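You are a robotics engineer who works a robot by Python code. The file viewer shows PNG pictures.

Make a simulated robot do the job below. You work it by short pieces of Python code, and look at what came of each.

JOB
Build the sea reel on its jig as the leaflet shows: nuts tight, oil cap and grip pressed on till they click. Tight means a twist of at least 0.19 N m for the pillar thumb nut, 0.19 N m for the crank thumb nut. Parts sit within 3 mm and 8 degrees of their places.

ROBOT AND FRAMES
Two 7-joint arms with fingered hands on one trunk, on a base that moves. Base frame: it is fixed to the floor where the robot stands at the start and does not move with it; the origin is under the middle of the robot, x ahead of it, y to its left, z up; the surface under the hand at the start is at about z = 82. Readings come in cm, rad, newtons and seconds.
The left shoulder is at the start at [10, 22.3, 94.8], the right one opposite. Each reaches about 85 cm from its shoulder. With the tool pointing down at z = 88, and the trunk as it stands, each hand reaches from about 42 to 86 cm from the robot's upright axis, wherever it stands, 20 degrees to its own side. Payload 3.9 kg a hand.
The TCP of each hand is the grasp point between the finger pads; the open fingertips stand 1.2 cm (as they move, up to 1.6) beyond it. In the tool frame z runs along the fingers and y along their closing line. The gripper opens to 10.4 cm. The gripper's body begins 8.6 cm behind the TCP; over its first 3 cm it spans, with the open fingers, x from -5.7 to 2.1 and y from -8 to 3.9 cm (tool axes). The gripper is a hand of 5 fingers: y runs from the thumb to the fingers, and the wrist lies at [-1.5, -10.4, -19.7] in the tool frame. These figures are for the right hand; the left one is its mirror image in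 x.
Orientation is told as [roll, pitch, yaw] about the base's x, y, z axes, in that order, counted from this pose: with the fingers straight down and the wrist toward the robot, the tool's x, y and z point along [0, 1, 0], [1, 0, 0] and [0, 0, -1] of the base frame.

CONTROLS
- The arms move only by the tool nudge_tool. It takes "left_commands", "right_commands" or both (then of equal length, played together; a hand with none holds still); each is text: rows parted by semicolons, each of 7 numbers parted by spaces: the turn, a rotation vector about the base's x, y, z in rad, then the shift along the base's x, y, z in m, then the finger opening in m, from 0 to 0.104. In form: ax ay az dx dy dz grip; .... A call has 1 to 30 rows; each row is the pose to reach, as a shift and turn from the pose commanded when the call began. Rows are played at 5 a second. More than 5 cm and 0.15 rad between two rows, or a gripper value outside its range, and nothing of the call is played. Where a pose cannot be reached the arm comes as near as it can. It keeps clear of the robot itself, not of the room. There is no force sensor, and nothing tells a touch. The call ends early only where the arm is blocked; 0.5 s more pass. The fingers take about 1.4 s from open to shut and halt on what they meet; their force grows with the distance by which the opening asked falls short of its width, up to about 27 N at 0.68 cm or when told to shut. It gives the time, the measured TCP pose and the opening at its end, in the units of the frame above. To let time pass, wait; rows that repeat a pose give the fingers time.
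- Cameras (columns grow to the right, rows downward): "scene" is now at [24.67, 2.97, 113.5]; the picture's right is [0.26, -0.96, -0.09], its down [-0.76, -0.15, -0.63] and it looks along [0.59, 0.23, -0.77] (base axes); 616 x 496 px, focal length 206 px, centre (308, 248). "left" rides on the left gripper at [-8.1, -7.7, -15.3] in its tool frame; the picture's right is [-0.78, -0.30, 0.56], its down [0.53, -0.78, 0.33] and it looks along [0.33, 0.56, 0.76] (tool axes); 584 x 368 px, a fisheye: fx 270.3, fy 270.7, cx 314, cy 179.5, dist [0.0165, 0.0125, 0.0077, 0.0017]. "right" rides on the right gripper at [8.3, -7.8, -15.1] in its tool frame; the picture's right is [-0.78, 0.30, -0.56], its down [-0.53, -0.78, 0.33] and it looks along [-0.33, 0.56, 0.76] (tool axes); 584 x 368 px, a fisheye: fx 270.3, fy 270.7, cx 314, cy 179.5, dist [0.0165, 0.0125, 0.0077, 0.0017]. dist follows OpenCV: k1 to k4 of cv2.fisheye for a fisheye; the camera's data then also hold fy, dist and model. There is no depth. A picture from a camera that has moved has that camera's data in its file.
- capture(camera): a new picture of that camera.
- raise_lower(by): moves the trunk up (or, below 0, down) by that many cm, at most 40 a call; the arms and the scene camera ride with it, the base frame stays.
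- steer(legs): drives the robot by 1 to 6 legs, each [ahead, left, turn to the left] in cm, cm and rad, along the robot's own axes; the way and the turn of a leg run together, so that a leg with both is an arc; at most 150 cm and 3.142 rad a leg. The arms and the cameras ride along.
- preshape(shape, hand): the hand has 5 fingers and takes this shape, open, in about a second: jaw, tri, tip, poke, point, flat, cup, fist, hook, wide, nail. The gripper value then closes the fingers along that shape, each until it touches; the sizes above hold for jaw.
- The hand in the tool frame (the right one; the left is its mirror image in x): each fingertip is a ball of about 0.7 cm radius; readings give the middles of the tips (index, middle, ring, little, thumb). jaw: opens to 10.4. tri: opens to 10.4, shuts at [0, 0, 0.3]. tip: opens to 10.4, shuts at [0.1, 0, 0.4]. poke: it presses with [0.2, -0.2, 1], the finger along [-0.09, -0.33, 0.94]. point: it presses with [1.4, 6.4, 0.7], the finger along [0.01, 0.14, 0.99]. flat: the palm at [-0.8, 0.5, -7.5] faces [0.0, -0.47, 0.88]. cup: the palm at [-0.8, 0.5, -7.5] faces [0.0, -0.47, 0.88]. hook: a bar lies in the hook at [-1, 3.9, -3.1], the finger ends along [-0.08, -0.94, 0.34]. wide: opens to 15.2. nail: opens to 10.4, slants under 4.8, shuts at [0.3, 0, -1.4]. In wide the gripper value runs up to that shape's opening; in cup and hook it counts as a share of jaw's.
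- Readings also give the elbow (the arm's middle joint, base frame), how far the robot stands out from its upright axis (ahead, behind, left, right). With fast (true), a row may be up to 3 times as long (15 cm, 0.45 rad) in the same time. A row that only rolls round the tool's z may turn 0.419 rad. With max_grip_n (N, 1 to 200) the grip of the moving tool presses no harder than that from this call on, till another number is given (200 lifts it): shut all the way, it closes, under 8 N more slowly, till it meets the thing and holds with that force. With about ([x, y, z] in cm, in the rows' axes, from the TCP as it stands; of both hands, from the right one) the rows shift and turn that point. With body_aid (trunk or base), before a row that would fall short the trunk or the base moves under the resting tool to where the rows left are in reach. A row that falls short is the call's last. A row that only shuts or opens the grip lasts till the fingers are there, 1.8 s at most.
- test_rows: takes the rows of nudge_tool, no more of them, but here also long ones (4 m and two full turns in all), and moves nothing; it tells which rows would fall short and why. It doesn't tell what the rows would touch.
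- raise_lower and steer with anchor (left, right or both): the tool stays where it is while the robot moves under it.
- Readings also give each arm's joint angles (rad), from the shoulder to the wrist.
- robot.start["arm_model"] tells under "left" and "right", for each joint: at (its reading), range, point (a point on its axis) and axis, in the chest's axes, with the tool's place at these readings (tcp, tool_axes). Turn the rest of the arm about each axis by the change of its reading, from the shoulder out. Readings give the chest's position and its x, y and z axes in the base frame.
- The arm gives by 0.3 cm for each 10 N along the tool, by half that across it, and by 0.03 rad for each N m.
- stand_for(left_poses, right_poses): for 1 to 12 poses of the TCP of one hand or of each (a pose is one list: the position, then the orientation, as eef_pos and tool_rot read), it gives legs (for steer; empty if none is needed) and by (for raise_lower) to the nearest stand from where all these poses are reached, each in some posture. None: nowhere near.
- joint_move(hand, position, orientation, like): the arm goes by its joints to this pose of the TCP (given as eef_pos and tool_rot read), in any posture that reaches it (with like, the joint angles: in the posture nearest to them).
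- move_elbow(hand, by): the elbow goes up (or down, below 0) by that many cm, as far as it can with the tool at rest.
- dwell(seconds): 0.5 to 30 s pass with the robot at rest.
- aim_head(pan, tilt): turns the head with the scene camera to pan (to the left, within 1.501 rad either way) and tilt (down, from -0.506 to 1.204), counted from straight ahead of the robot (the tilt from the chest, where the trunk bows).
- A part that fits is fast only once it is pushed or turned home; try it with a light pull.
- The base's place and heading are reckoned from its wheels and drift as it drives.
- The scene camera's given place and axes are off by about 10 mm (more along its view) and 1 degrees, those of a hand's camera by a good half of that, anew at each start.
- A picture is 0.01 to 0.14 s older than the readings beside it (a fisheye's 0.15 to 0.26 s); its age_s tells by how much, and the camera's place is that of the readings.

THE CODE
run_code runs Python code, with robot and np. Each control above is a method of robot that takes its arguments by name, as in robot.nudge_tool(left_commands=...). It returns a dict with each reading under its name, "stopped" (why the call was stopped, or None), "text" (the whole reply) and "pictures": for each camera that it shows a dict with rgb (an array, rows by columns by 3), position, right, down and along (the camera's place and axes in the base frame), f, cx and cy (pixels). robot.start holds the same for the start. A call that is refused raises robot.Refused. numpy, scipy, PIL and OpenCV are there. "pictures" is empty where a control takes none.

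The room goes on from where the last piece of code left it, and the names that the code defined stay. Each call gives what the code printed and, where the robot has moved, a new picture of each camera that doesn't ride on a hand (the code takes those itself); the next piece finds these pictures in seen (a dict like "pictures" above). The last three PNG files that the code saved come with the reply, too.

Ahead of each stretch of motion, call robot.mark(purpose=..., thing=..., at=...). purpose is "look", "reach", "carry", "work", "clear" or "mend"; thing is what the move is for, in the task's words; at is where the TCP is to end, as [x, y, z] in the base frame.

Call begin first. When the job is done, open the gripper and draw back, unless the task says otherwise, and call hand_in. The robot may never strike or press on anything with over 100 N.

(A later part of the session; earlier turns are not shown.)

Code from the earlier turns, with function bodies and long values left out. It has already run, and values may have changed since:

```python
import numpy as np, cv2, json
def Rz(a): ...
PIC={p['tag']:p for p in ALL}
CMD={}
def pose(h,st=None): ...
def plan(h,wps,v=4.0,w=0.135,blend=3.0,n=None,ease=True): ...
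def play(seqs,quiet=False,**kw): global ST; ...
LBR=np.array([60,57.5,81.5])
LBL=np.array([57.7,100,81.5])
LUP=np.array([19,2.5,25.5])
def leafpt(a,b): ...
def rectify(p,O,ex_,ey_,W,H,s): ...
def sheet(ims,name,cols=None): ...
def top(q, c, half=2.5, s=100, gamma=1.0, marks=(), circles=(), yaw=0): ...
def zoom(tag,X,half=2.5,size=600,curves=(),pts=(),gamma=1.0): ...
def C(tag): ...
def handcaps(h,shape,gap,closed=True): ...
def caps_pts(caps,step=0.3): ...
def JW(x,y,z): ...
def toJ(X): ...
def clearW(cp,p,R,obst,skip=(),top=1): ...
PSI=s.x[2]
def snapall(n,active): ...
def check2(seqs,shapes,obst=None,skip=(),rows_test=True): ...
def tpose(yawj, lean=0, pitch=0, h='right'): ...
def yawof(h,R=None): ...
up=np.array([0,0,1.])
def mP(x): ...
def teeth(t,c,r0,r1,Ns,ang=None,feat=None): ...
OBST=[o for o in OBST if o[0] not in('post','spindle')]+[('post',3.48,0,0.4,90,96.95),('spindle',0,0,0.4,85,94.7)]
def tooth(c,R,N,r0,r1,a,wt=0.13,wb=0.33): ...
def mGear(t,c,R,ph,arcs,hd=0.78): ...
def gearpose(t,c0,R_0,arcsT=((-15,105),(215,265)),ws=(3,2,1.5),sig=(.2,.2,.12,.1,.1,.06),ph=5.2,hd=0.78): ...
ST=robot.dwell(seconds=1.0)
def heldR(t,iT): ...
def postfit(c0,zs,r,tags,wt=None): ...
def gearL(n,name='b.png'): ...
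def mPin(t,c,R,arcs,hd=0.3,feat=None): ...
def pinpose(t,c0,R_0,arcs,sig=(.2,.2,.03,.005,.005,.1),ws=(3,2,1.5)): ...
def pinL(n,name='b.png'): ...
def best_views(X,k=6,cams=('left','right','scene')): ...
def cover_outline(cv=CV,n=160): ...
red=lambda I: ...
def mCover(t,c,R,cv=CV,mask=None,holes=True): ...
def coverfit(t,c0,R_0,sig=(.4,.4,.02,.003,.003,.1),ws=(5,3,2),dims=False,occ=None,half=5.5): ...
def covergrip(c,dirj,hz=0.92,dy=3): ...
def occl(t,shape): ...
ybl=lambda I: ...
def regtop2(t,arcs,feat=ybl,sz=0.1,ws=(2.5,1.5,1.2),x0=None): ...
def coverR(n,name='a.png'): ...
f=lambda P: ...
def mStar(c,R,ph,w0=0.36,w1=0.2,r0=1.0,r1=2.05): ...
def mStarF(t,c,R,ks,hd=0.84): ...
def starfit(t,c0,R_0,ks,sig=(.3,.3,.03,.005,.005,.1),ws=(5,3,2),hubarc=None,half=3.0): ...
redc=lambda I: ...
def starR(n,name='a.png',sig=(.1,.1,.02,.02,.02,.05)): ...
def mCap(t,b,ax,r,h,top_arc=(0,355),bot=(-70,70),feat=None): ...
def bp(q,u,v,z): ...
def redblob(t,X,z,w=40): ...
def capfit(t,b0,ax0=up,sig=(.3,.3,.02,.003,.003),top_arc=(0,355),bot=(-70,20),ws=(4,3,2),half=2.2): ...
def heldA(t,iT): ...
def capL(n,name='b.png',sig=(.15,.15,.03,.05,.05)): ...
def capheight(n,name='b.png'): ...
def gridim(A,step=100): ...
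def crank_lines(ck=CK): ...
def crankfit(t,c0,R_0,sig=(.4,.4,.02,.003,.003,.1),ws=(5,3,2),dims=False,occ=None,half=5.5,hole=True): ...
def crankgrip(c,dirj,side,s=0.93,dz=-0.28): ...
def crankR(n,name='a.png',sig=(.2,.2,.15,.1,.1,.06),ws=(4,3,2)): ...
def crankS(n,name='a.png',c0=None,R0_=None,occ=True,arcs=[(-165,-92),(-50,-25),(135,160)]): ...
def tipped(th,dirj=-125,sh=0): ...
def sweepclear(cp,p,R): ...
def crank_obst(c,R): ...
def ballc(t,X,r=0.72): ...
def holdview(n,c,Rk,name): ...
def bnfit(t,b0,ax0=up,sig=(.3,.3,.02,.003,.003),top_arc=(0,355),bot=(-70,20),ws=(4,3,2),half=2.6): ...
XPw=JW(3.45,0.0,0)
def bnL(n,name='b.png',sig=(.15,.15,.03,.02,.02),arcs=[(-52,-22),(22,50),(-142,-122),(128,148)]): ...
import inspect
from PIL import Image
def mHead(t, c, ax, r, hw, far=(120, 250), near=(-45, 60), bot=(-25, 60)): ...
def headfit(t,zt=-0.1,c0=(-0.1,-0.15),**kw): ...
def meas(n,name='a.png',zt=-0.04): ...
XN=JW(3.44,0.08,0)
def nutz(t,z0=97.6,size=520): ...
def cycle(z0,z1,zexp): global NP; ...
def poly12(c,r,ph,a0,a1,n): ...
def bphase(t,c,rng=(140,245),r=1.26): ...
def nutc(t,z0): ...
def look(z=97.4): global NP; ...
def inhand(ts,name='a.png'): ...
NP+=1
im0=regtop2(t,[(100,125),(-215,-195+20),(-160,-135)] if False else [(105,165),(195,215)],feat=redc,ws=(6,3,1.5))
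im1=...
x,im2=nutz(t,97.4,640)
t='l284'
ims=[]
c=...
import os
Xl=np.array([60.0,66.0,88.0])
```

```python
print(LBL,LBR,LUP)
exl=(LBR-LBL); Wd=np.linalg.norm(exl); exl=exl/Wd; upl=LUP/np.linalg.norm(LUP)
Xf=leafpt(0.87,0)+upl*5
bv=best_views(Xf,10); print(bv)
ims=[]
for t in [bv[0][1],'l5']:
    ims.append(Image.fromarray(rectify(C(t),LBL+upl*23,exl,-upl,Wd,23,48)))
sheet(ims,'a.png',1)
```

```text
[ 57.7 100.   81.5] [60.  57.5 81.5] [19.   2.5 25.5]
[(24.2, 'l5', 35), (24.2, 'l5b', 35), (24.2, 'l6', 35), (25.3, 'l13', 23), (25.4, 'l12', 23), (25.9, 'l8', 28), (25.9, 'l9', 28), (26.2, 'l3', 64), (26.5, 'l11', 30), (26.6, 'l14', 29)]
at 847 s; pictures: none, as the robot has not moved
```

View /workdir/runs/start0/a.png

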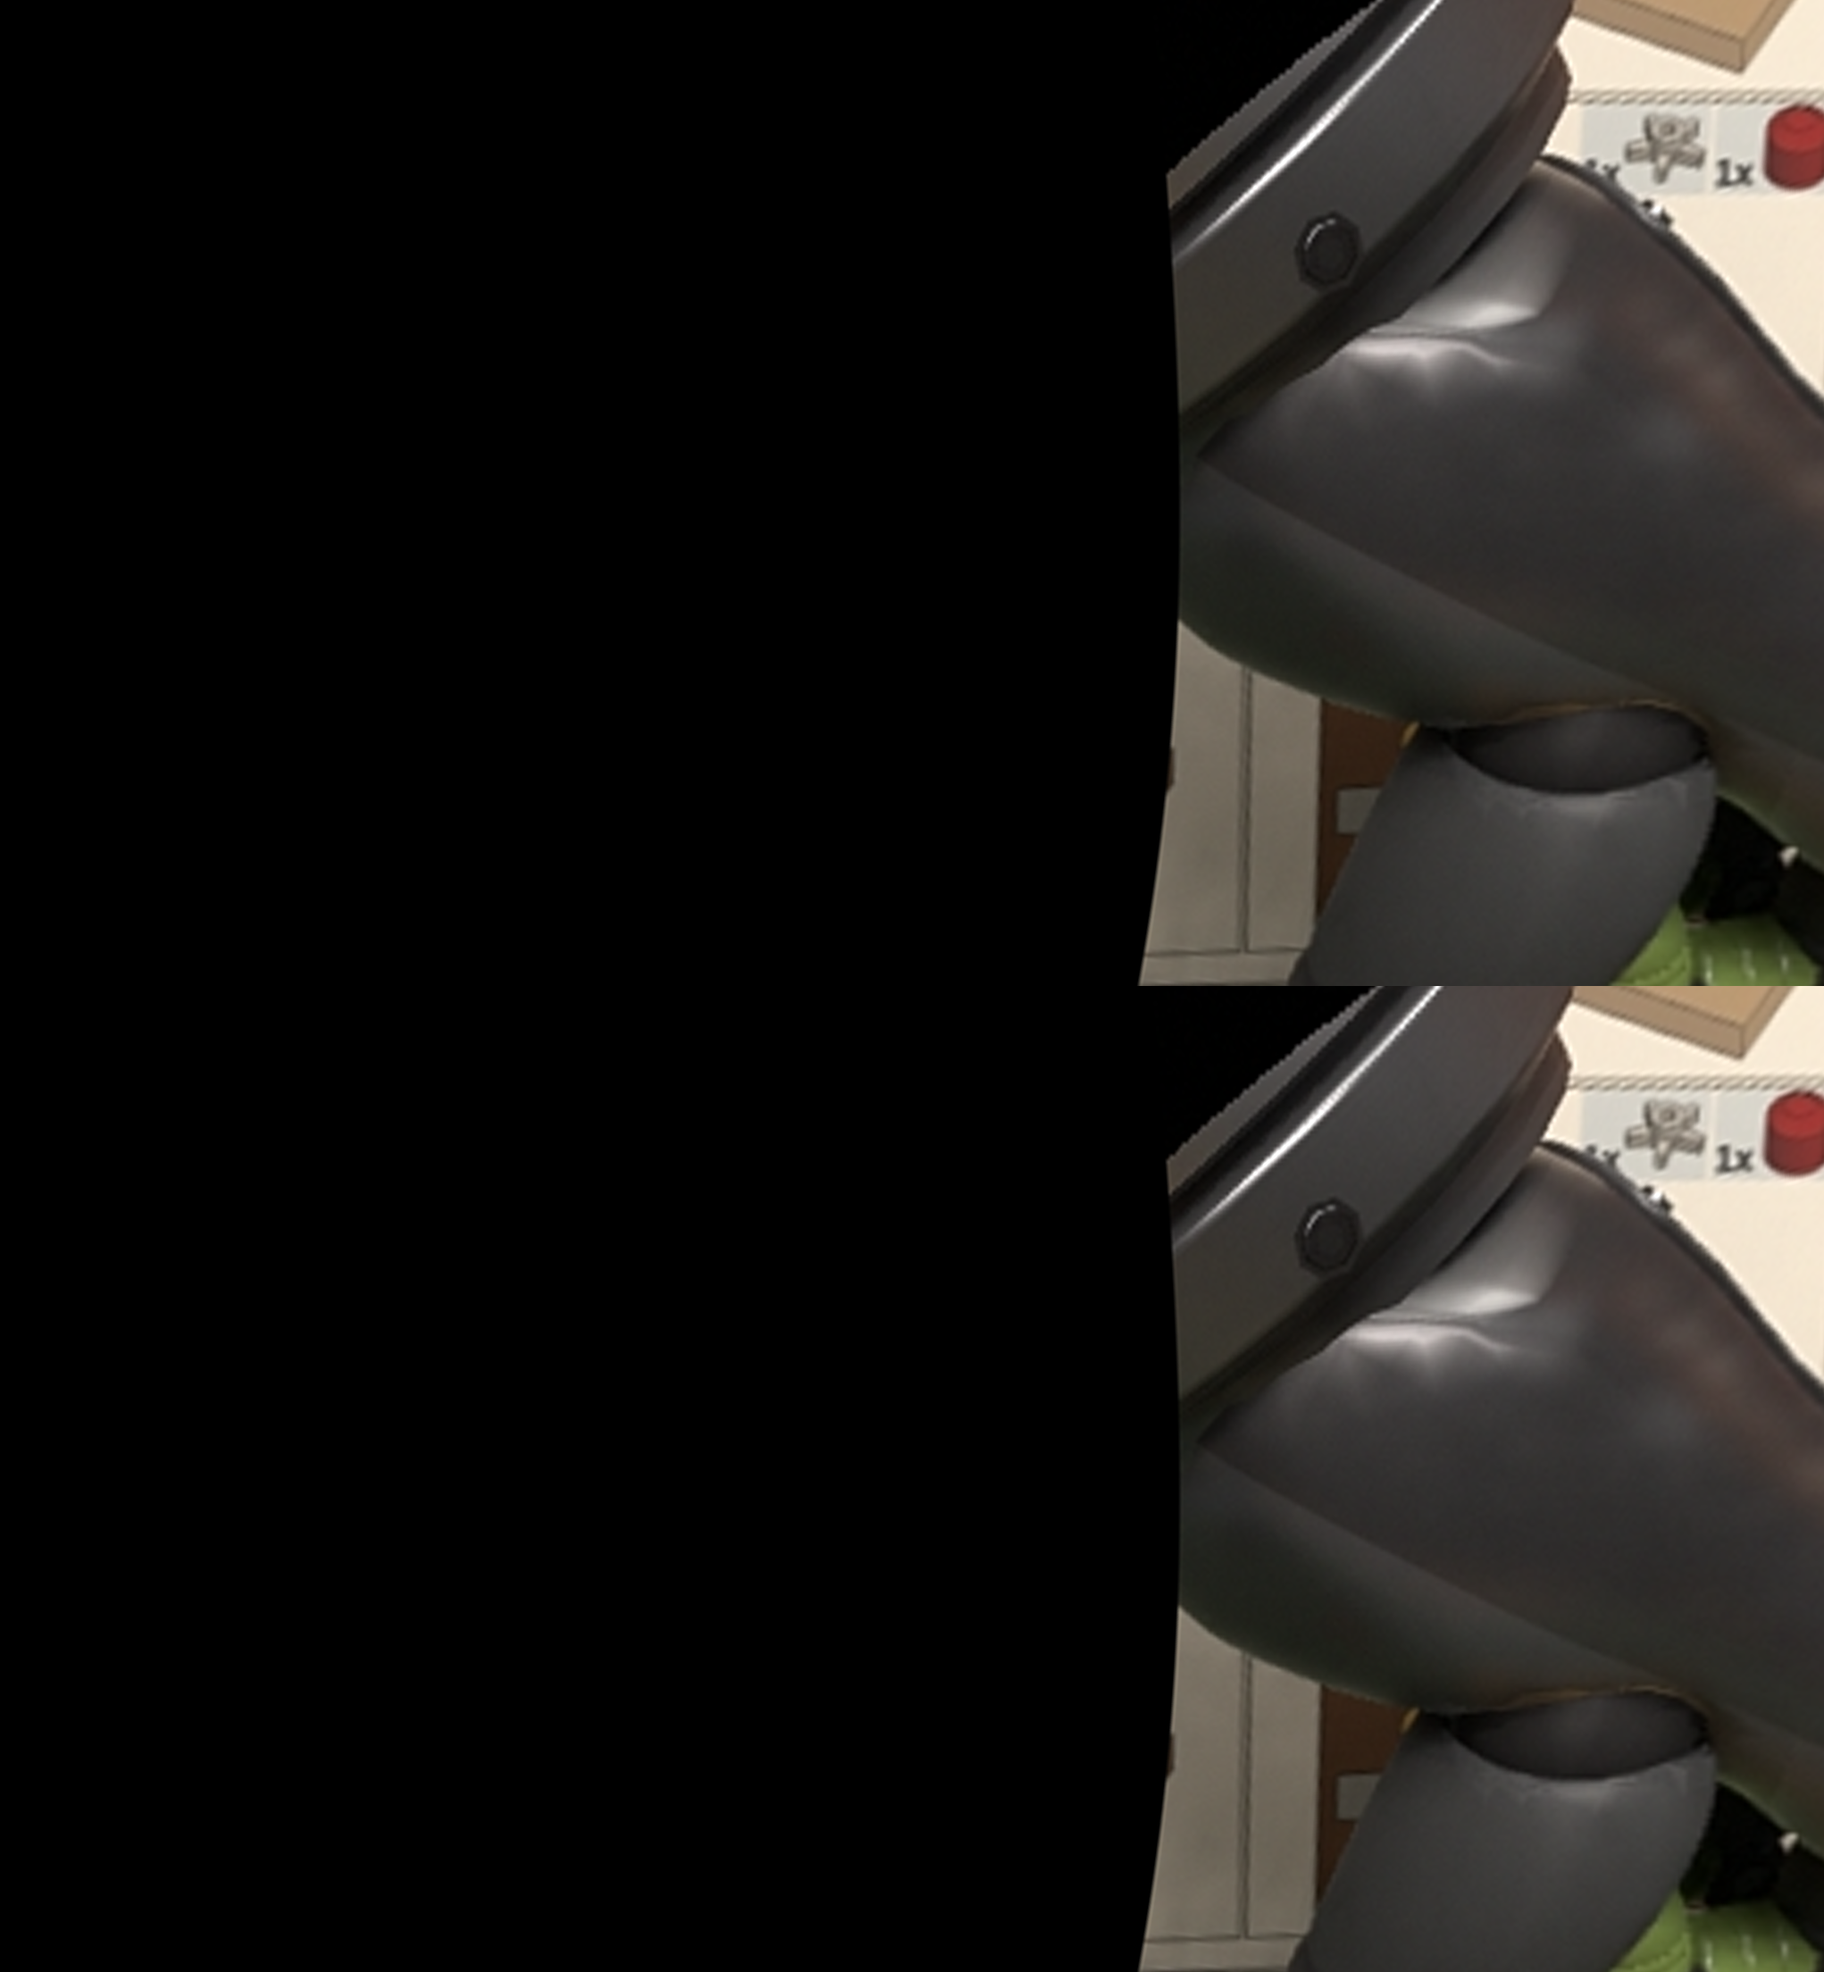

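```python
cand=[]
for t,p in PIC.items():
    if p['cam']=='scene': continue
    try:
        q=C(t)
        if (Xf-q['position'])@q['along']<=0: continue
        d=np.linalg.norm(Xf-q['position']); nrm=np.cross(exl,upl); cs_=abs((Xf-q['position'])@nrm)/d
        if d>60: continue
        im=rectify(q,LBL+upl*11+exl*22,exl,-upl,20,10,4).astype(float)
        cand.append((round(d/np.sqrt(cs_),1),t,round(float((im.min(2)>110).mean()),2)))
    except Exception as e: pass
cand=sorted([c_ for c_ in cand if c_[2]>0.4]); print(cand[:12])
ims=[Image.fromarray(rectify(C(c_[1]),LBL+upl*12.5,exl,-upl,Wd,12.5,46)) for c_ in cand[:3]]
sheet(ims,'a.png',1)
```

```text
[(np.float64(57.2), 'l1', 0.47), (np.float64(58.1), 'r235', 0.44), (np.float64(59.6), 'r234', 0.48), (np.float64(59.6), 'r236', 0.5), (np.float64(59.8), 'r231', 0.49), (np.float64(60.0), 'r233', 0.49), (np.float64(60.2), 'r232', 0.49), (np.float64(68.2), 'r143', 0.5), (np.float64(81.3), 'r95', 0.52), (np.float64(81.4), 'r94', 0.49), (np.float64(81.5), 'r79', 0.48), (np.float64(81.5), 'r81', 0.48)]
at 847 s; pictures: a.png
```

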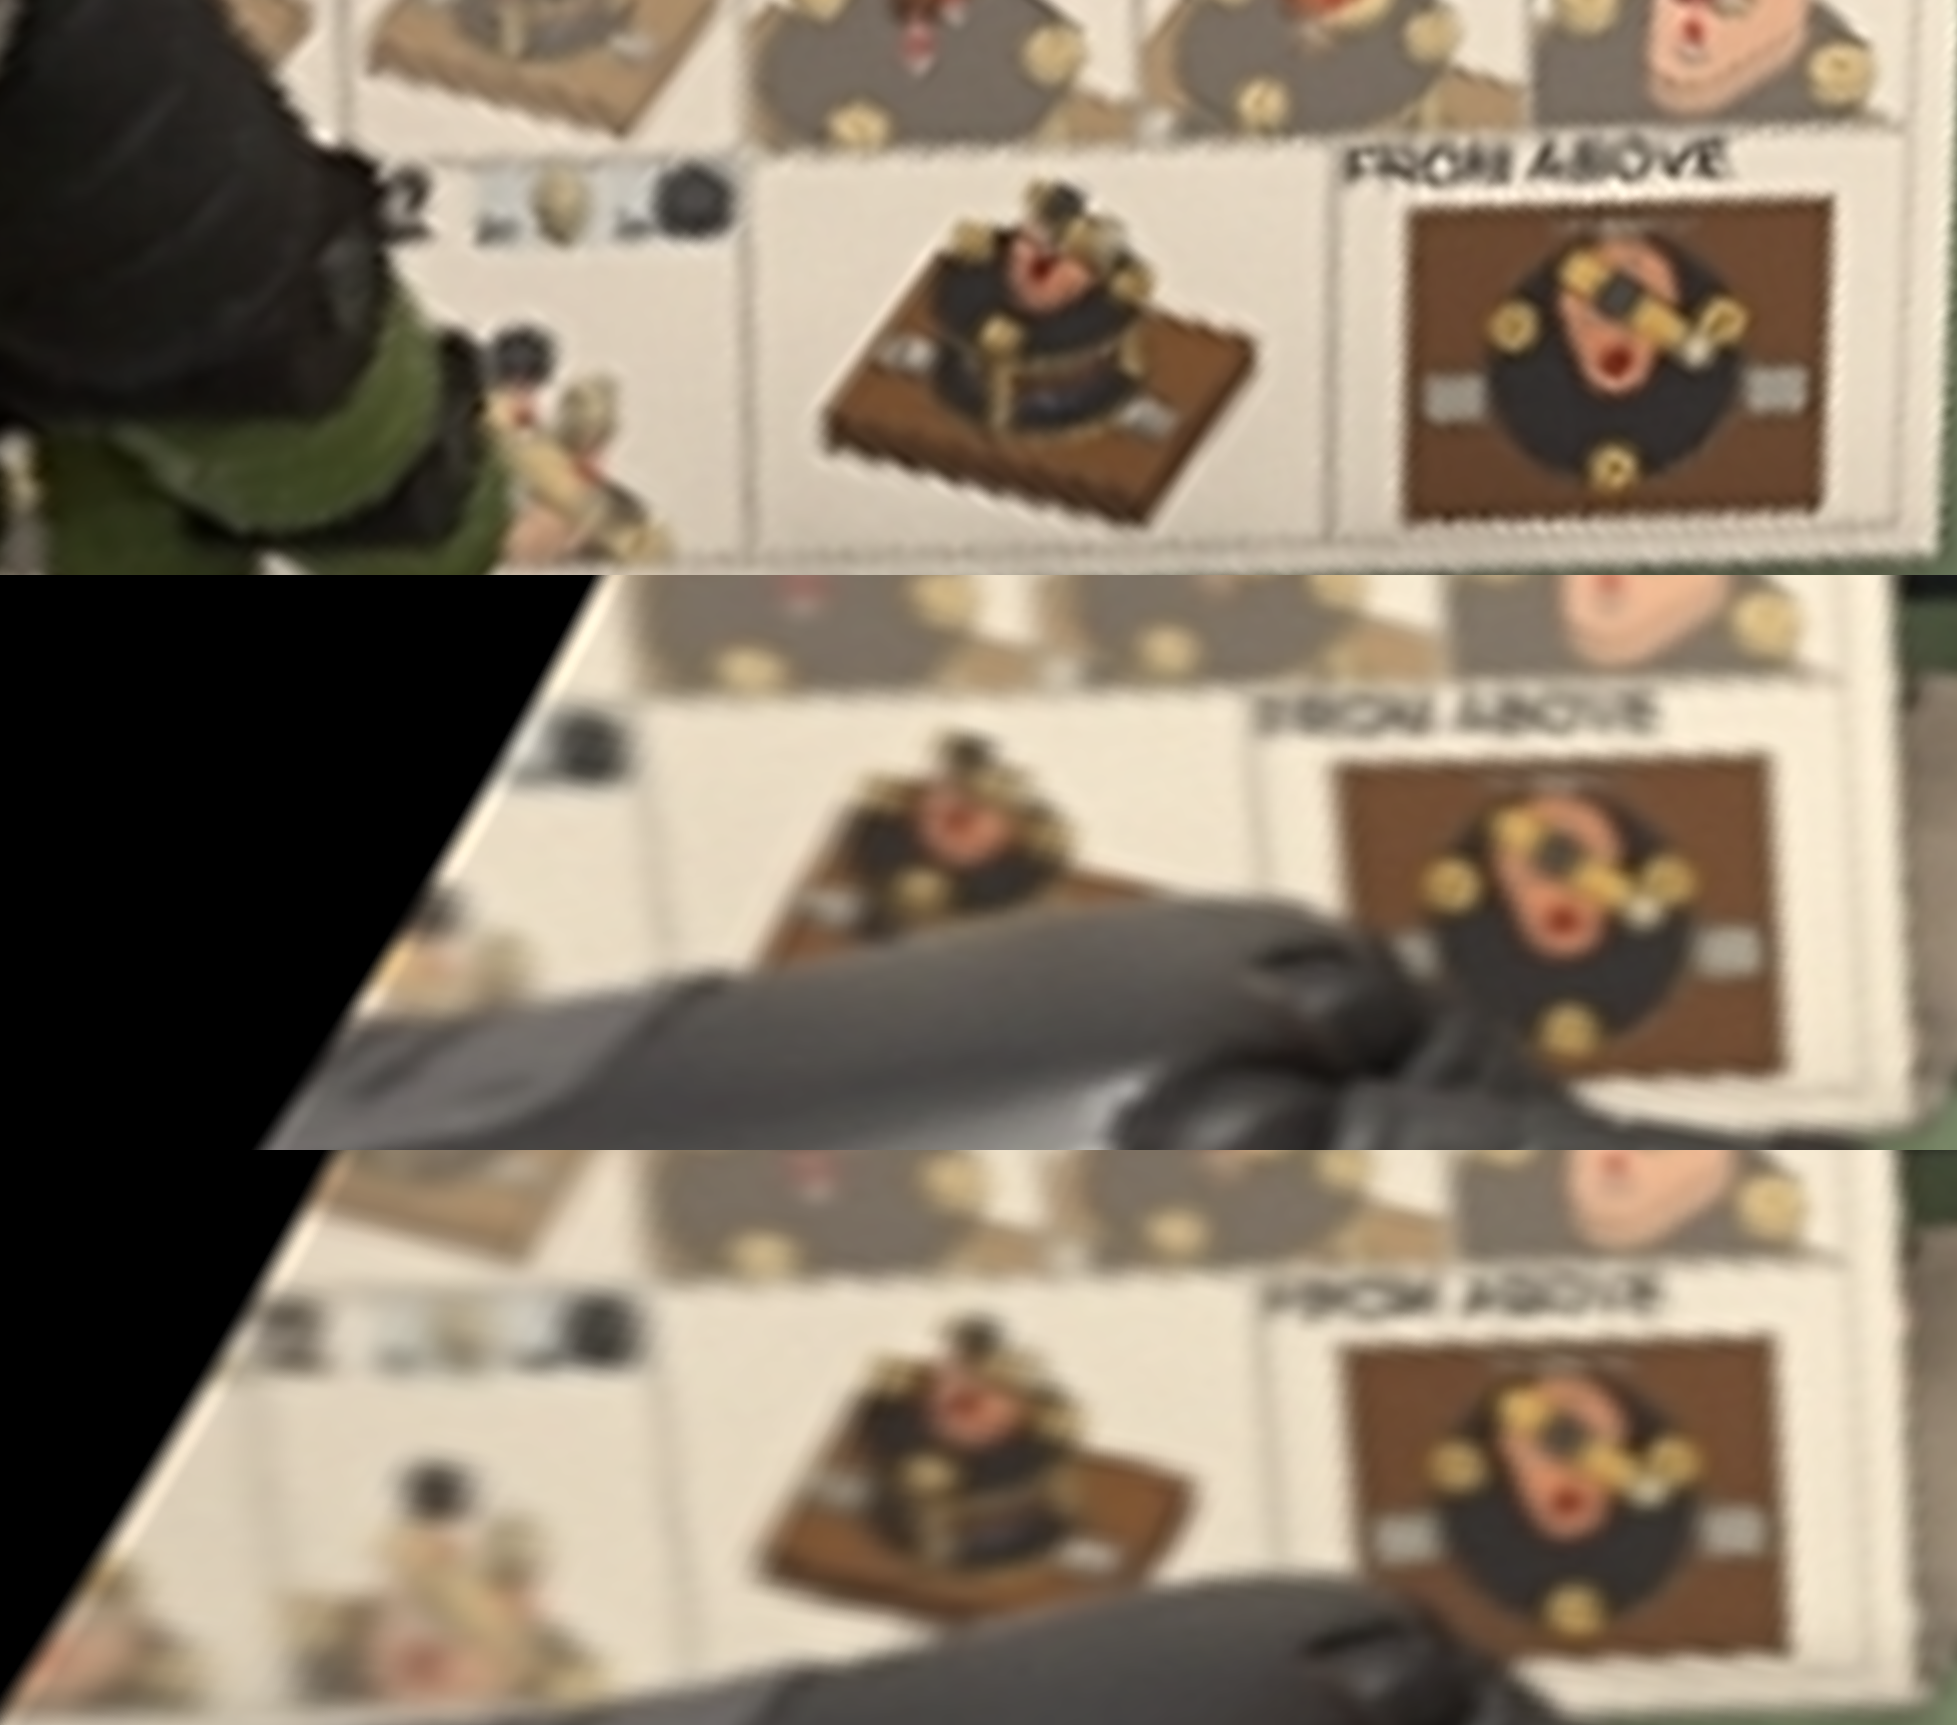

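View /workdir/runs/start0/a.png

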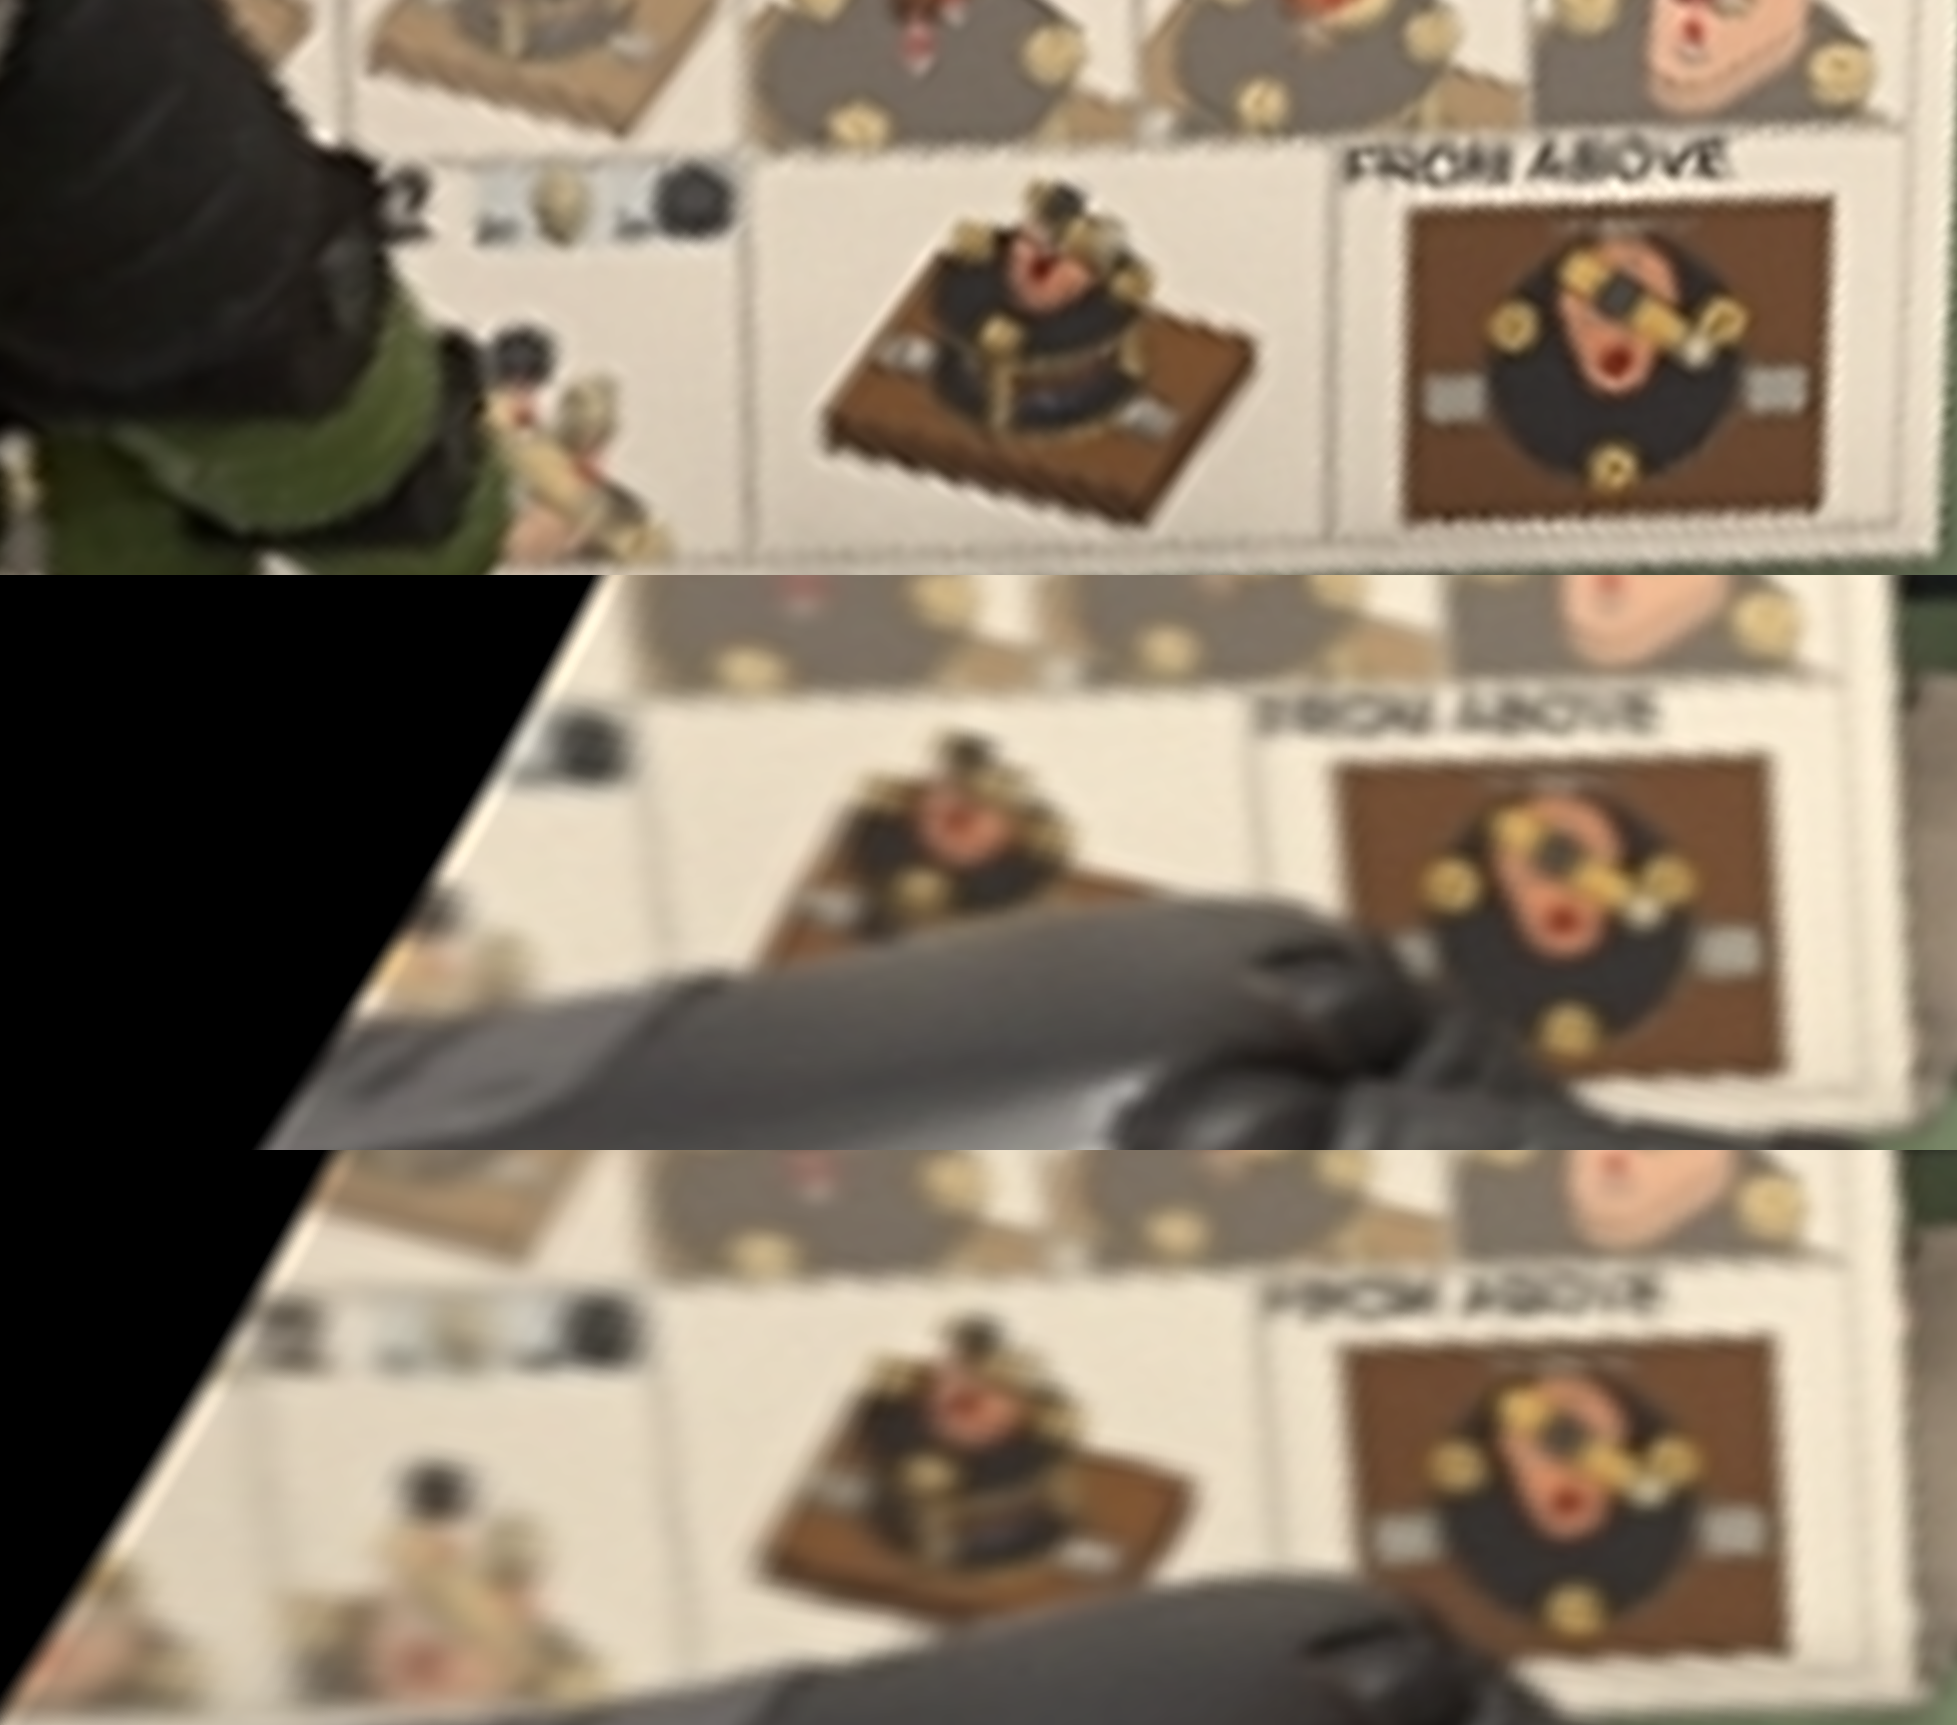

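```python
print([o for o in OBST if o[0] in ('crank','kpin','post','cap','shub')][:14])
pN,R_N=CMD['right']; print(toJ(pN),Rz(-PSI)@R_N)
```

```text
[('post', 3.48, 0, 0.4, 90, 96.95), ('shub', 3.43, 0.02, 0.92, 93.6, 95.35), ('cap', 0, 0, 0.79, 93.9, 95.0), ('cap', 0, 0, 0.45, 93.9, 95.2), ('crank', np.float64(4.78937615415198), np.float64(1.9613903449649115), np.float64(1.06), np.float64(95.4), np.float64(96.0)), ('crank', np.float64(4.588624401429112), np.float64(1.674687129463764), np.float64(1.0447619047619048), np.float64(95.4), np.float64(96.0)), ('crank', np.float64(4.387872648706245), np.float64(1.3879839139626164), np.float64(1.0295238095238095), np.float64(95.4), np.float64(96.0)), ('crank', np.float64(4.1871208959833774), np.float64(1.101280698461469), np.float64(1.0142857142857142), np.float64(95.4), np.float64(96.0)), ('crank', np.float64(3.986369143260516), np.float64(0.8145774829603203), np.float64(0.9990476190476191), np.float64(95.4), np.float64(96.0)), ('crank', np.float64(3.7856173905376487), np.float64(0.5278742674591727), np.float64(0.9838095238095238), np.float64(95.4), np.float64(96.0)), ('crank', np.float64(3.584865637814782), np.float64(0.24117105195803223), np.float64(0.9685714285714286), np.float64(95.4), np.float64(96.0)), ('crank', np.float64(3.3841138850919146), np.float64(-0.045532163543115234), np.float64(0.9533333333333334), np.float64(95.4), np.float64(96.0)), ('crank', np.float64(3.1833621323690466), np.float64(-0.3322353790442628), np.float64(0.9380952380952381), np.float64(95.4), np.float64(96.0)), ('crank', np.float64(2.9826103796461862), np.float64(-0.6189385945454114), np.float64(0.9228571428571428), np.float64(95.4), np.float64(96.0))]
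[[ 0.73 -4.16 96.07]] [[-0.23 -0.84  0.49]
 [-0.35  0.54  0.76]
 [-0.91  0.   -0.42]]
at 847 s; pictures: none, as the robot has not moved
```

```python
def setcrank(dirj):
    global OBST
    OBST=[o for o in OBST if o[0] not in ('crank','kpin','bnut')]+crank_obst(XN+[0,0,96.0],Rz(PSI+np.radians(dirj)))+[('bnut',3.45,0.05,1.28,96.0,97.4)]
setcrank(-151.2)
def about(p,R,ang,X=XN):
    X=np.r_[X[:2],p[2]]; Q=Rz(np.radians(ang)); return X+Q@(p-X),Q@R
zt_=R_N[:,2]; zh=np.r_[zt_[:2],0]/np.linalg.norm(zt_[:2])
pIn=pN+0.25*zh
pA,RA_=about(pIn,R_N,-26.5); zA=Rz(np.radians(-26.5))@zh
pB,RB_=about(pIn-2.1*zh,R_N,-13)
wps=[(pN-1.9*zh,R_N,1.6),(pB,RB_,2.4),(pA-2.1*zA,RA_,2.7),(pA,RA_,2.7)]
s=plan('right',wps,v=1.0,w=0.1,blend=0.6)
check2({'right':s},{'left':('tri',3.4,False),'right':('tip',2.7,False)})
for i,(p,R,g) in enumerate(s):
    print(i,toJ(p)[0],round(yawof('right',R)),round(g,1),clearW(caps_pts(handcaps('right','tip',g,False),0.4),p,R,OBST,())[0])
```

```text
10 rows {'left': (99,), 'right': (-0.83, 'crank', 'itip', 0), 'both': (2.8, 9)}
right hand would fall short: row 5, 6, 7, 8, 9, 10 (row 5: joint 4 at its end (1 is at the shoulder); short by 0.9 cm and 0.105 rad; the last pose is in reach with the trunk moved by 10.0 cm; with body_aid the robot looks for a place from which the rows are in reach)
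0 [ 0.4  -4.68 96.07] 147 0.5 (0.26, 'crank', 'itip')
1 [-0.13 -5.47 96.07] 147 1.3 (0.67, 'crank', 'itip')
2 [-0.69 -5.42 96.07] 143 1.9 (0.57, 'crank', 'itip')
3 [-1.18 -4.99 96.07] 137 2.2 (0.34, 'crank', 'itip')
4 [-1.63 -4.53 96.07] 132 2.4 (0.36, 'crank', 'itip')
5 [-2.03 -4.02 96.07] 127 2.6 (0.54, 'crank', 'itip')
6 [-2.4  -3.49 96.07] 121 2.7 (0.89, 'crank', 'itip')
7 [-1.64 -2.96 96.07] 121 2.7 (0.49, 'crank', 'itip')
8 [-0.99 -2.57 96.07] 121 2.7 (0.41, 'crank', 'itip')
9 [-0.66 -2.38 96.07] 121 2.7 (0.39, 'cap', 'itip')
at 847 s; pictures: scene
```

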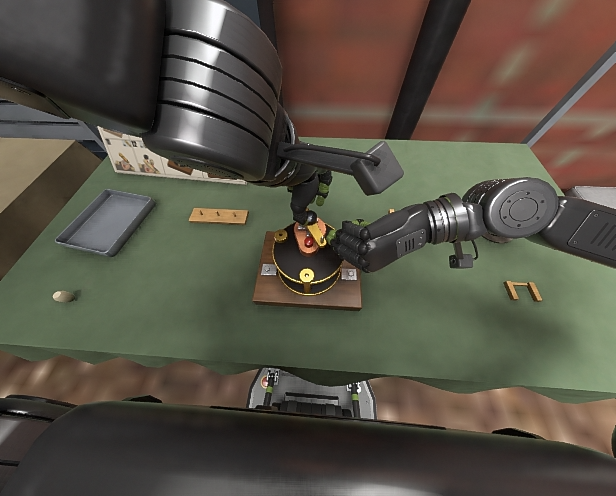

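```python
uK=lambda d:Rz(PSI+np.radians(d))[:,0]
for yw in (147,141):
  Rf=tpose(yw,-65)
  for st in (3.8,4.1,4.4):
    for g in (2.4,2.8):
        best=None
        for lat in (-0.3,-0.15,0,0.15,0.3):
            p=XN+st*uK(-151.2)+lat*uK(-61.2)+[0,0,95.95]
            c=clearW(caps_pts(handcaps('right','tip',g,False),0.3),p,Rf,OBST,())[0]
            if best is None or c[0]>best[0][0]: best=(c,lat)
        print(yw,st,g,best)
  p=XN+4.1*uK(-151.2)+[0,0,96.07]
  check2({'right':[(p,Rf,2.8)]},{'left':('tri',3.4,False),'right':('tip',2.7,False)})
```

```text
147 3.8 2.4 ((0.09, 'crank', 'ttip'), 0.15)
147 3.8 2.8 ((0.26, 'crank', 'ttip'), 0.15)
147 4.1 2.4 ((0.1, 'crank', 'ttip'), 0.15)
147 4.1 2.8 ((0.28, 'crank', 'ttip'), 0.15)
147 4.4 2.4 ((0.12, 'crank', 'ttip'), 0.15)
147 4.4 2.8 ((0.3, 'crank', 'ttip'), 0.15)
1 rows {'left': (99,), 'right': (-0.83, 'crank', 'itip', 0), 'both': (2.9, 0)}
every row is in reach
141 3.8 2.4 ((0.12, 'cap', 'itip'), 0.15)
141 3.8 2.8 ((0.19, 'cap', 'itip'), 0)
141 4.1 2.4 ((0.23, 'crank', 'ttip'), 0.15)
141 4.1 2.8 ((0.35, 'cap', 'itip'), 0.15)
141 4.4 2.4 ((0.24, 'crank', 'ttip'), 0.15)
141 4.4 2.8 ((0.42, 'crank', 'ttip'), 0.15)
1 rows {'left': (99,), 'right': (-0.83, 'crank', 'itip', 0), 'both': (2.8, 0)}
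every row is in reach
at 847 s; pictures: scene
```

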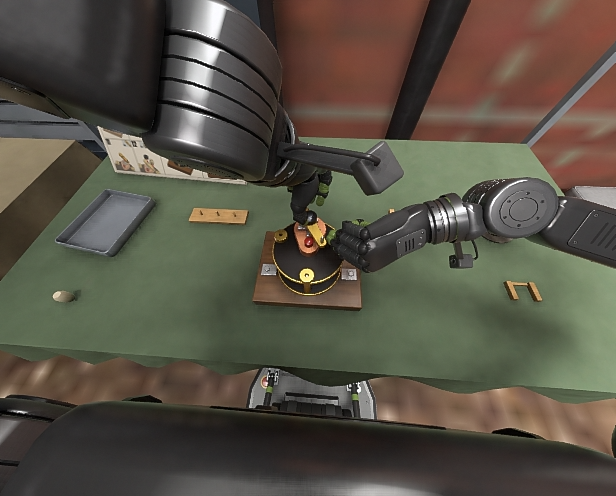

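```python
Rf=tpose(143,-65); dK=-151.2
off=0.12*uK(-35)+[0,0,0.12]     # command minus true place, from the earlier pinch
pF=XN+4.15*uK(dK)+0.12*uK(dK+90)+[0,0,95.95]
wps=[(pN-1.7*zh,R_N,1.0),(pF+3.0*uK(dK)+0.9*uK(dK+90)+off,Rf,2.6),(pF+2.0*uK(dK)+off,Rf,2.8),(pF+off,Rf,2.8)]
s=plan('right',wps,v=0.9,w=0.1,blend=0.6)
for i,(p,R,g) in enumerate(s):
    print(i,toJ(p)[0],round(yawof('right',R)),round(g,1),clearW(caps_pts(handcaps('right','tip',g,False),0.3),p-off,R,OBST,())[0])
check2({'right':s},{'left':('tri',3.4,False),'right':('tip',2.8,False)},skip=('crank',))
```

```text
0 [ 0.45 -4.59 96.07] 147 0.3 (0.2, 'crank', 'itip')
1 [ 0.01 -5.25 96.07] 147 0.8 (0.54, 'crank', 'itip')
2 [-0.71 -5.27 96.07] 146 1.4 (0.54, 'crank', 'itip')
3 [-1.39 -4.85 96.07] 145 1.9 (0.64, 'crank', 'itip')
4 [-2.02 -4.38 96.07] 143 2.5 (1.13, 'crank', 'itip')
5 [-1.99 -3.61 96.07] 143 2.7 (0.83, 'crank', 'ttip')
6 [-1.56 -2.96 96.07] 143 2.8 (0.44, 'crank', 'ttip')
7 [-0.88 -2.55 96.07] 143 2.8 (0.38, 'crank', 'ttip')
8 [-0.32 -2.25 96.07] 143 2.8 (0.35, 'crank', 'ttip')
9 [-0.04 -2.09 96.07] 143 2.8 (0.34, 'crank', 'ttip')
10 rows {'left': (99,), 'right': (-0.45, 'kpin', 'itip', 0), 'both': (2.9, 9)}
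every row is in reach
at 847 s; pictures: scene
```

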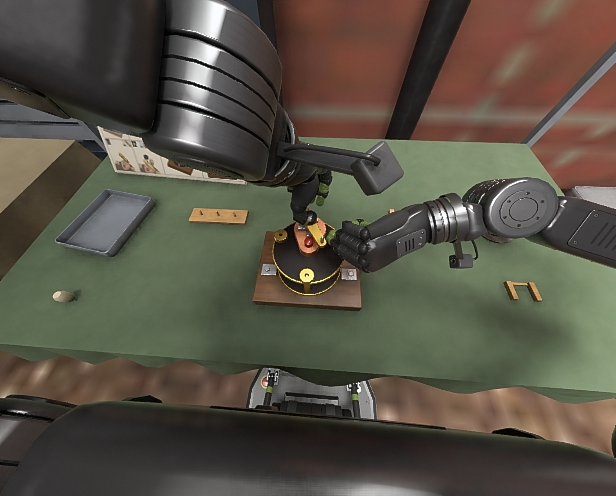

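```python
gs=[0,0,1.0,2.0]+[2.8]*6
s=[(p,R,g) for (p,R,_),g in zip(s,gs)]
robot.mark(purpose='mend',thing='crank',at=[float(v) for v in s[-1][0]])
play({'right':s+[s[-1]]},max_grip_n=20)
ARK=[(105,165),(195,215)]
def kmeas(d0,name='a.png',sp=None,arcs=None):
    global NP
    snapall(NP,'left'); n=NP; NP+=1; t='l%d'%n
    regtop2(t,arcs or ARK,feat=redc,ws=(6,3,1.5))
    oc=occl(t,'tri')
    ck,Rk,iT_,im1=crankfit(t,XN+[0,0,96.0],Rz(PSI+np.radians(d0)),sig=(.2,.2,.05,.02,.02,.1),ws=(4,3,2,1.5),occ=oc,half=5.5,hole=False)
    c=nutc(t,97.35); ph=bphase(t,c); print('nut',toJ(c),ph,'R err',np.round(Rz(-PSI)@(pose('right')[0]-CMD['right'][0]),2),ST['right_finger_gap'],np.array(ST['right_fingertips'])[[0,4]].tolist())
    d=np.degrees(np.arctan2(Rk[1,0],Rk[0,0])-PSI); sp=d+110.2 if sp is None else sp
    R=Rz(PSI+np.radians(sp)); cs=np.r_[ck[:2],94.53]
    sheet([im1,zoom(t,XPw+[0,0,95.5],3.2,800,curves=[(x,'cyan') for x in mStar(cs,R,0,r1=2.15)]+[(poly12(c,1.4,ph[0],0,360,145),'red')],gamma=0.6)],name)
    return t,d
t,d=kmeas(-151)
```

```text
right t=849.7 pos [37.47 31.34 95.97] err [-0.1  -0.08 -0.1 ] rerr [ 0.08 -0.04  0.21] gap 2.68
fit [ 0.03 -0.15 -0.04] mad 0.11 n [24, 2]
fit [ 0.29  0.11 -0.03 -0.01  0.02 -0.  ] mad 0.37 n [16, 20, 8, 20]
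l285 hole [40.94 34.25 95.97] [[ 3.75  0.14 95.97]] dir -151.2 axis [0.02 0.01 1.  ] [0.19 0.25 3.44]
nut [[ 3.64  0.03 97.35]] (23.5, 0.024) R err [-0.11 -0.07 -0.1 ] 2.68 [[0.05, 2.09, 0.41], [-0.03, -2.23, 0.32]]
at 850 s; pictures: scene, a.png
```

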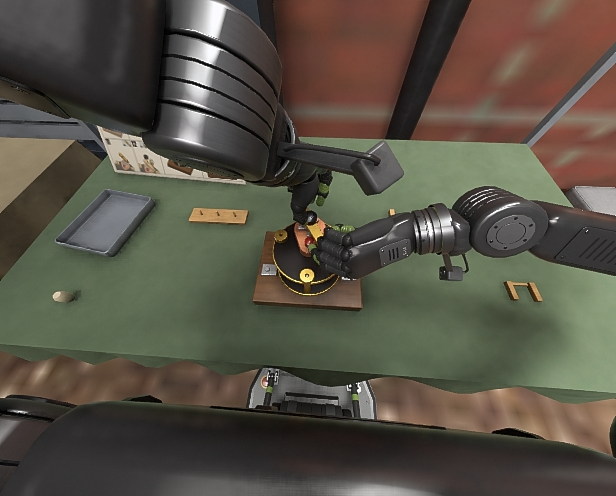

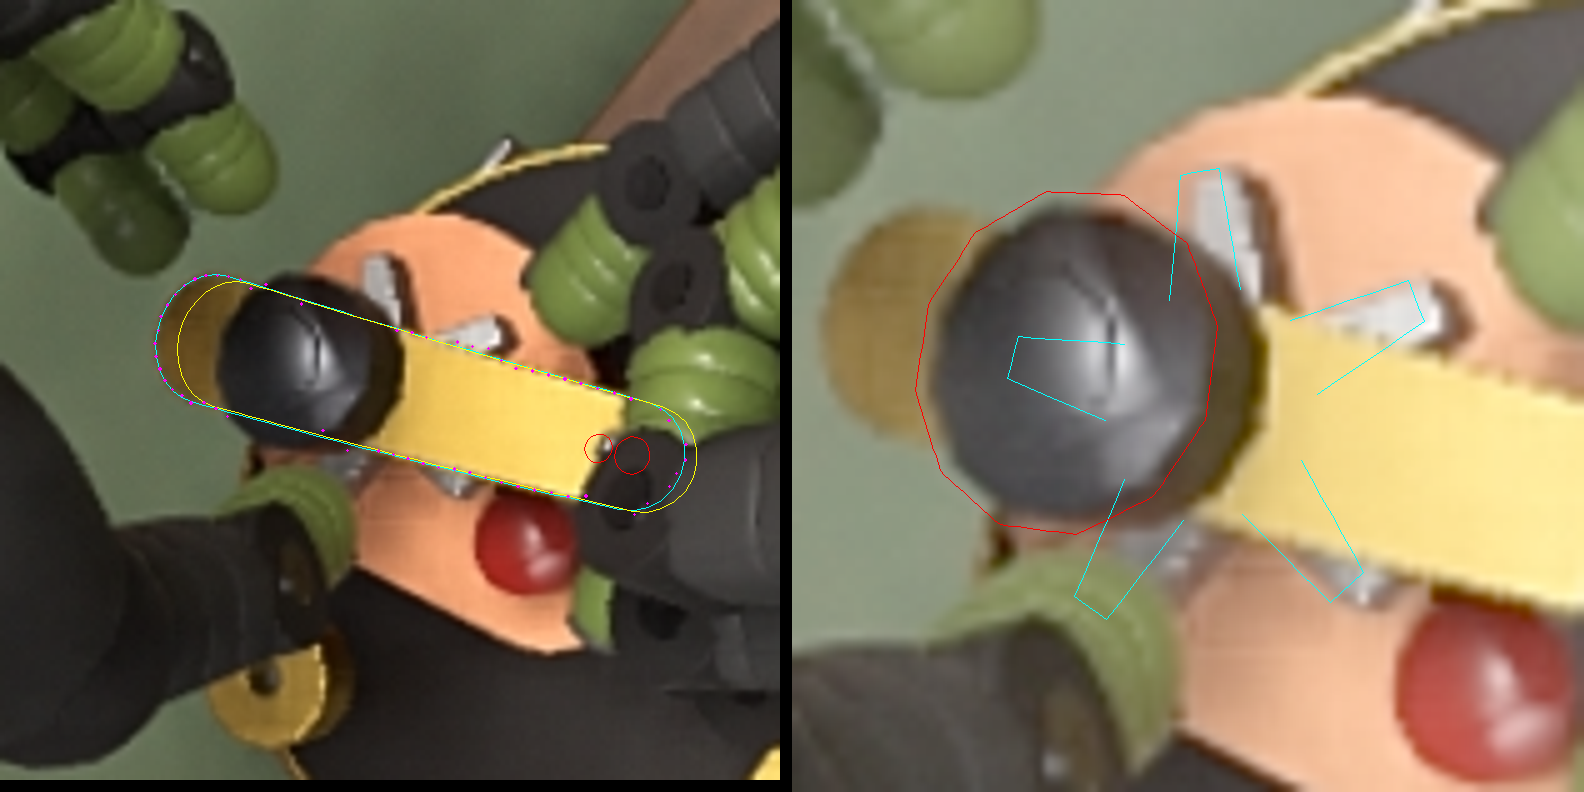

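```python
def idxw(p,R): return p-off+R@np.array([0.05,2.1,0.38])
def fork(d,st=4.45,extra=0.0,yw=None):
    R=tpose(np.interp(d,[-151,-125],[143,147]) if yw is None else yw,-65)
    X=XN+st*uK(d)-(0.76+0.68-extra)*uK(d+90)+[0,0,95.79]
    return X-R@np.array([0.05,2.1,0.38])+off,R
X=idxw(*CMD['right'])-XN; print('index station',X@uK(-151.2),'lat',X@uK(-61.2),X[2])
s=[fork(d_)+(2.8,) for d_ in (-153,-150,-147,-144,-141)]
for p,R,g in s: print(toJ(p))
robot.mark(purpose='mend',thing='crank',at=[float(v) for v in s[-1][0]])
play({'right':s+[s[-1]]})
t,d=kmeas(-142)
```

```text
index station 4.715980907647327 lat -1.9279664422706844 95.7440896711864
[[ 0.4  -2.25 96.12]]
[[ 0.45 -2.48 96.12]]
[[ 0.52 -2.71 96.12]]
[[ 0.6  -2.93 96.12]]
[[ 0.7  -3.15 96.12]]
right t=851.4 pos [38.35 30.59 96.01] err [-0.12  0.09 -0.11] rerr [ 0.16  0.12 -0.47] gap 3.0
fit [ 0.01 -0.1  -0.04] mad 0.13 n [24, 7]
fit [ 0.05  0.19 -0.01 -0.01  0.01 -0.03] mad 0.71 n [8, 15, 8, 14]
l286 hole [40.7  34.33 95.99] [[ 3.52  0.26 95.99]] dir -144.0 axis [0.01 0.   1.  ] [0.15 0.03 3.41]
nut [[ 3.62  0.01 97.35]] (27.7, 0.017) R err [-0.1   0.11 -0.11] 3.0 [[0.02, 2.37, 0.42], [-0.03, -2.23, 0.32]]
at 851 s; pictures: scene, a.png
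```

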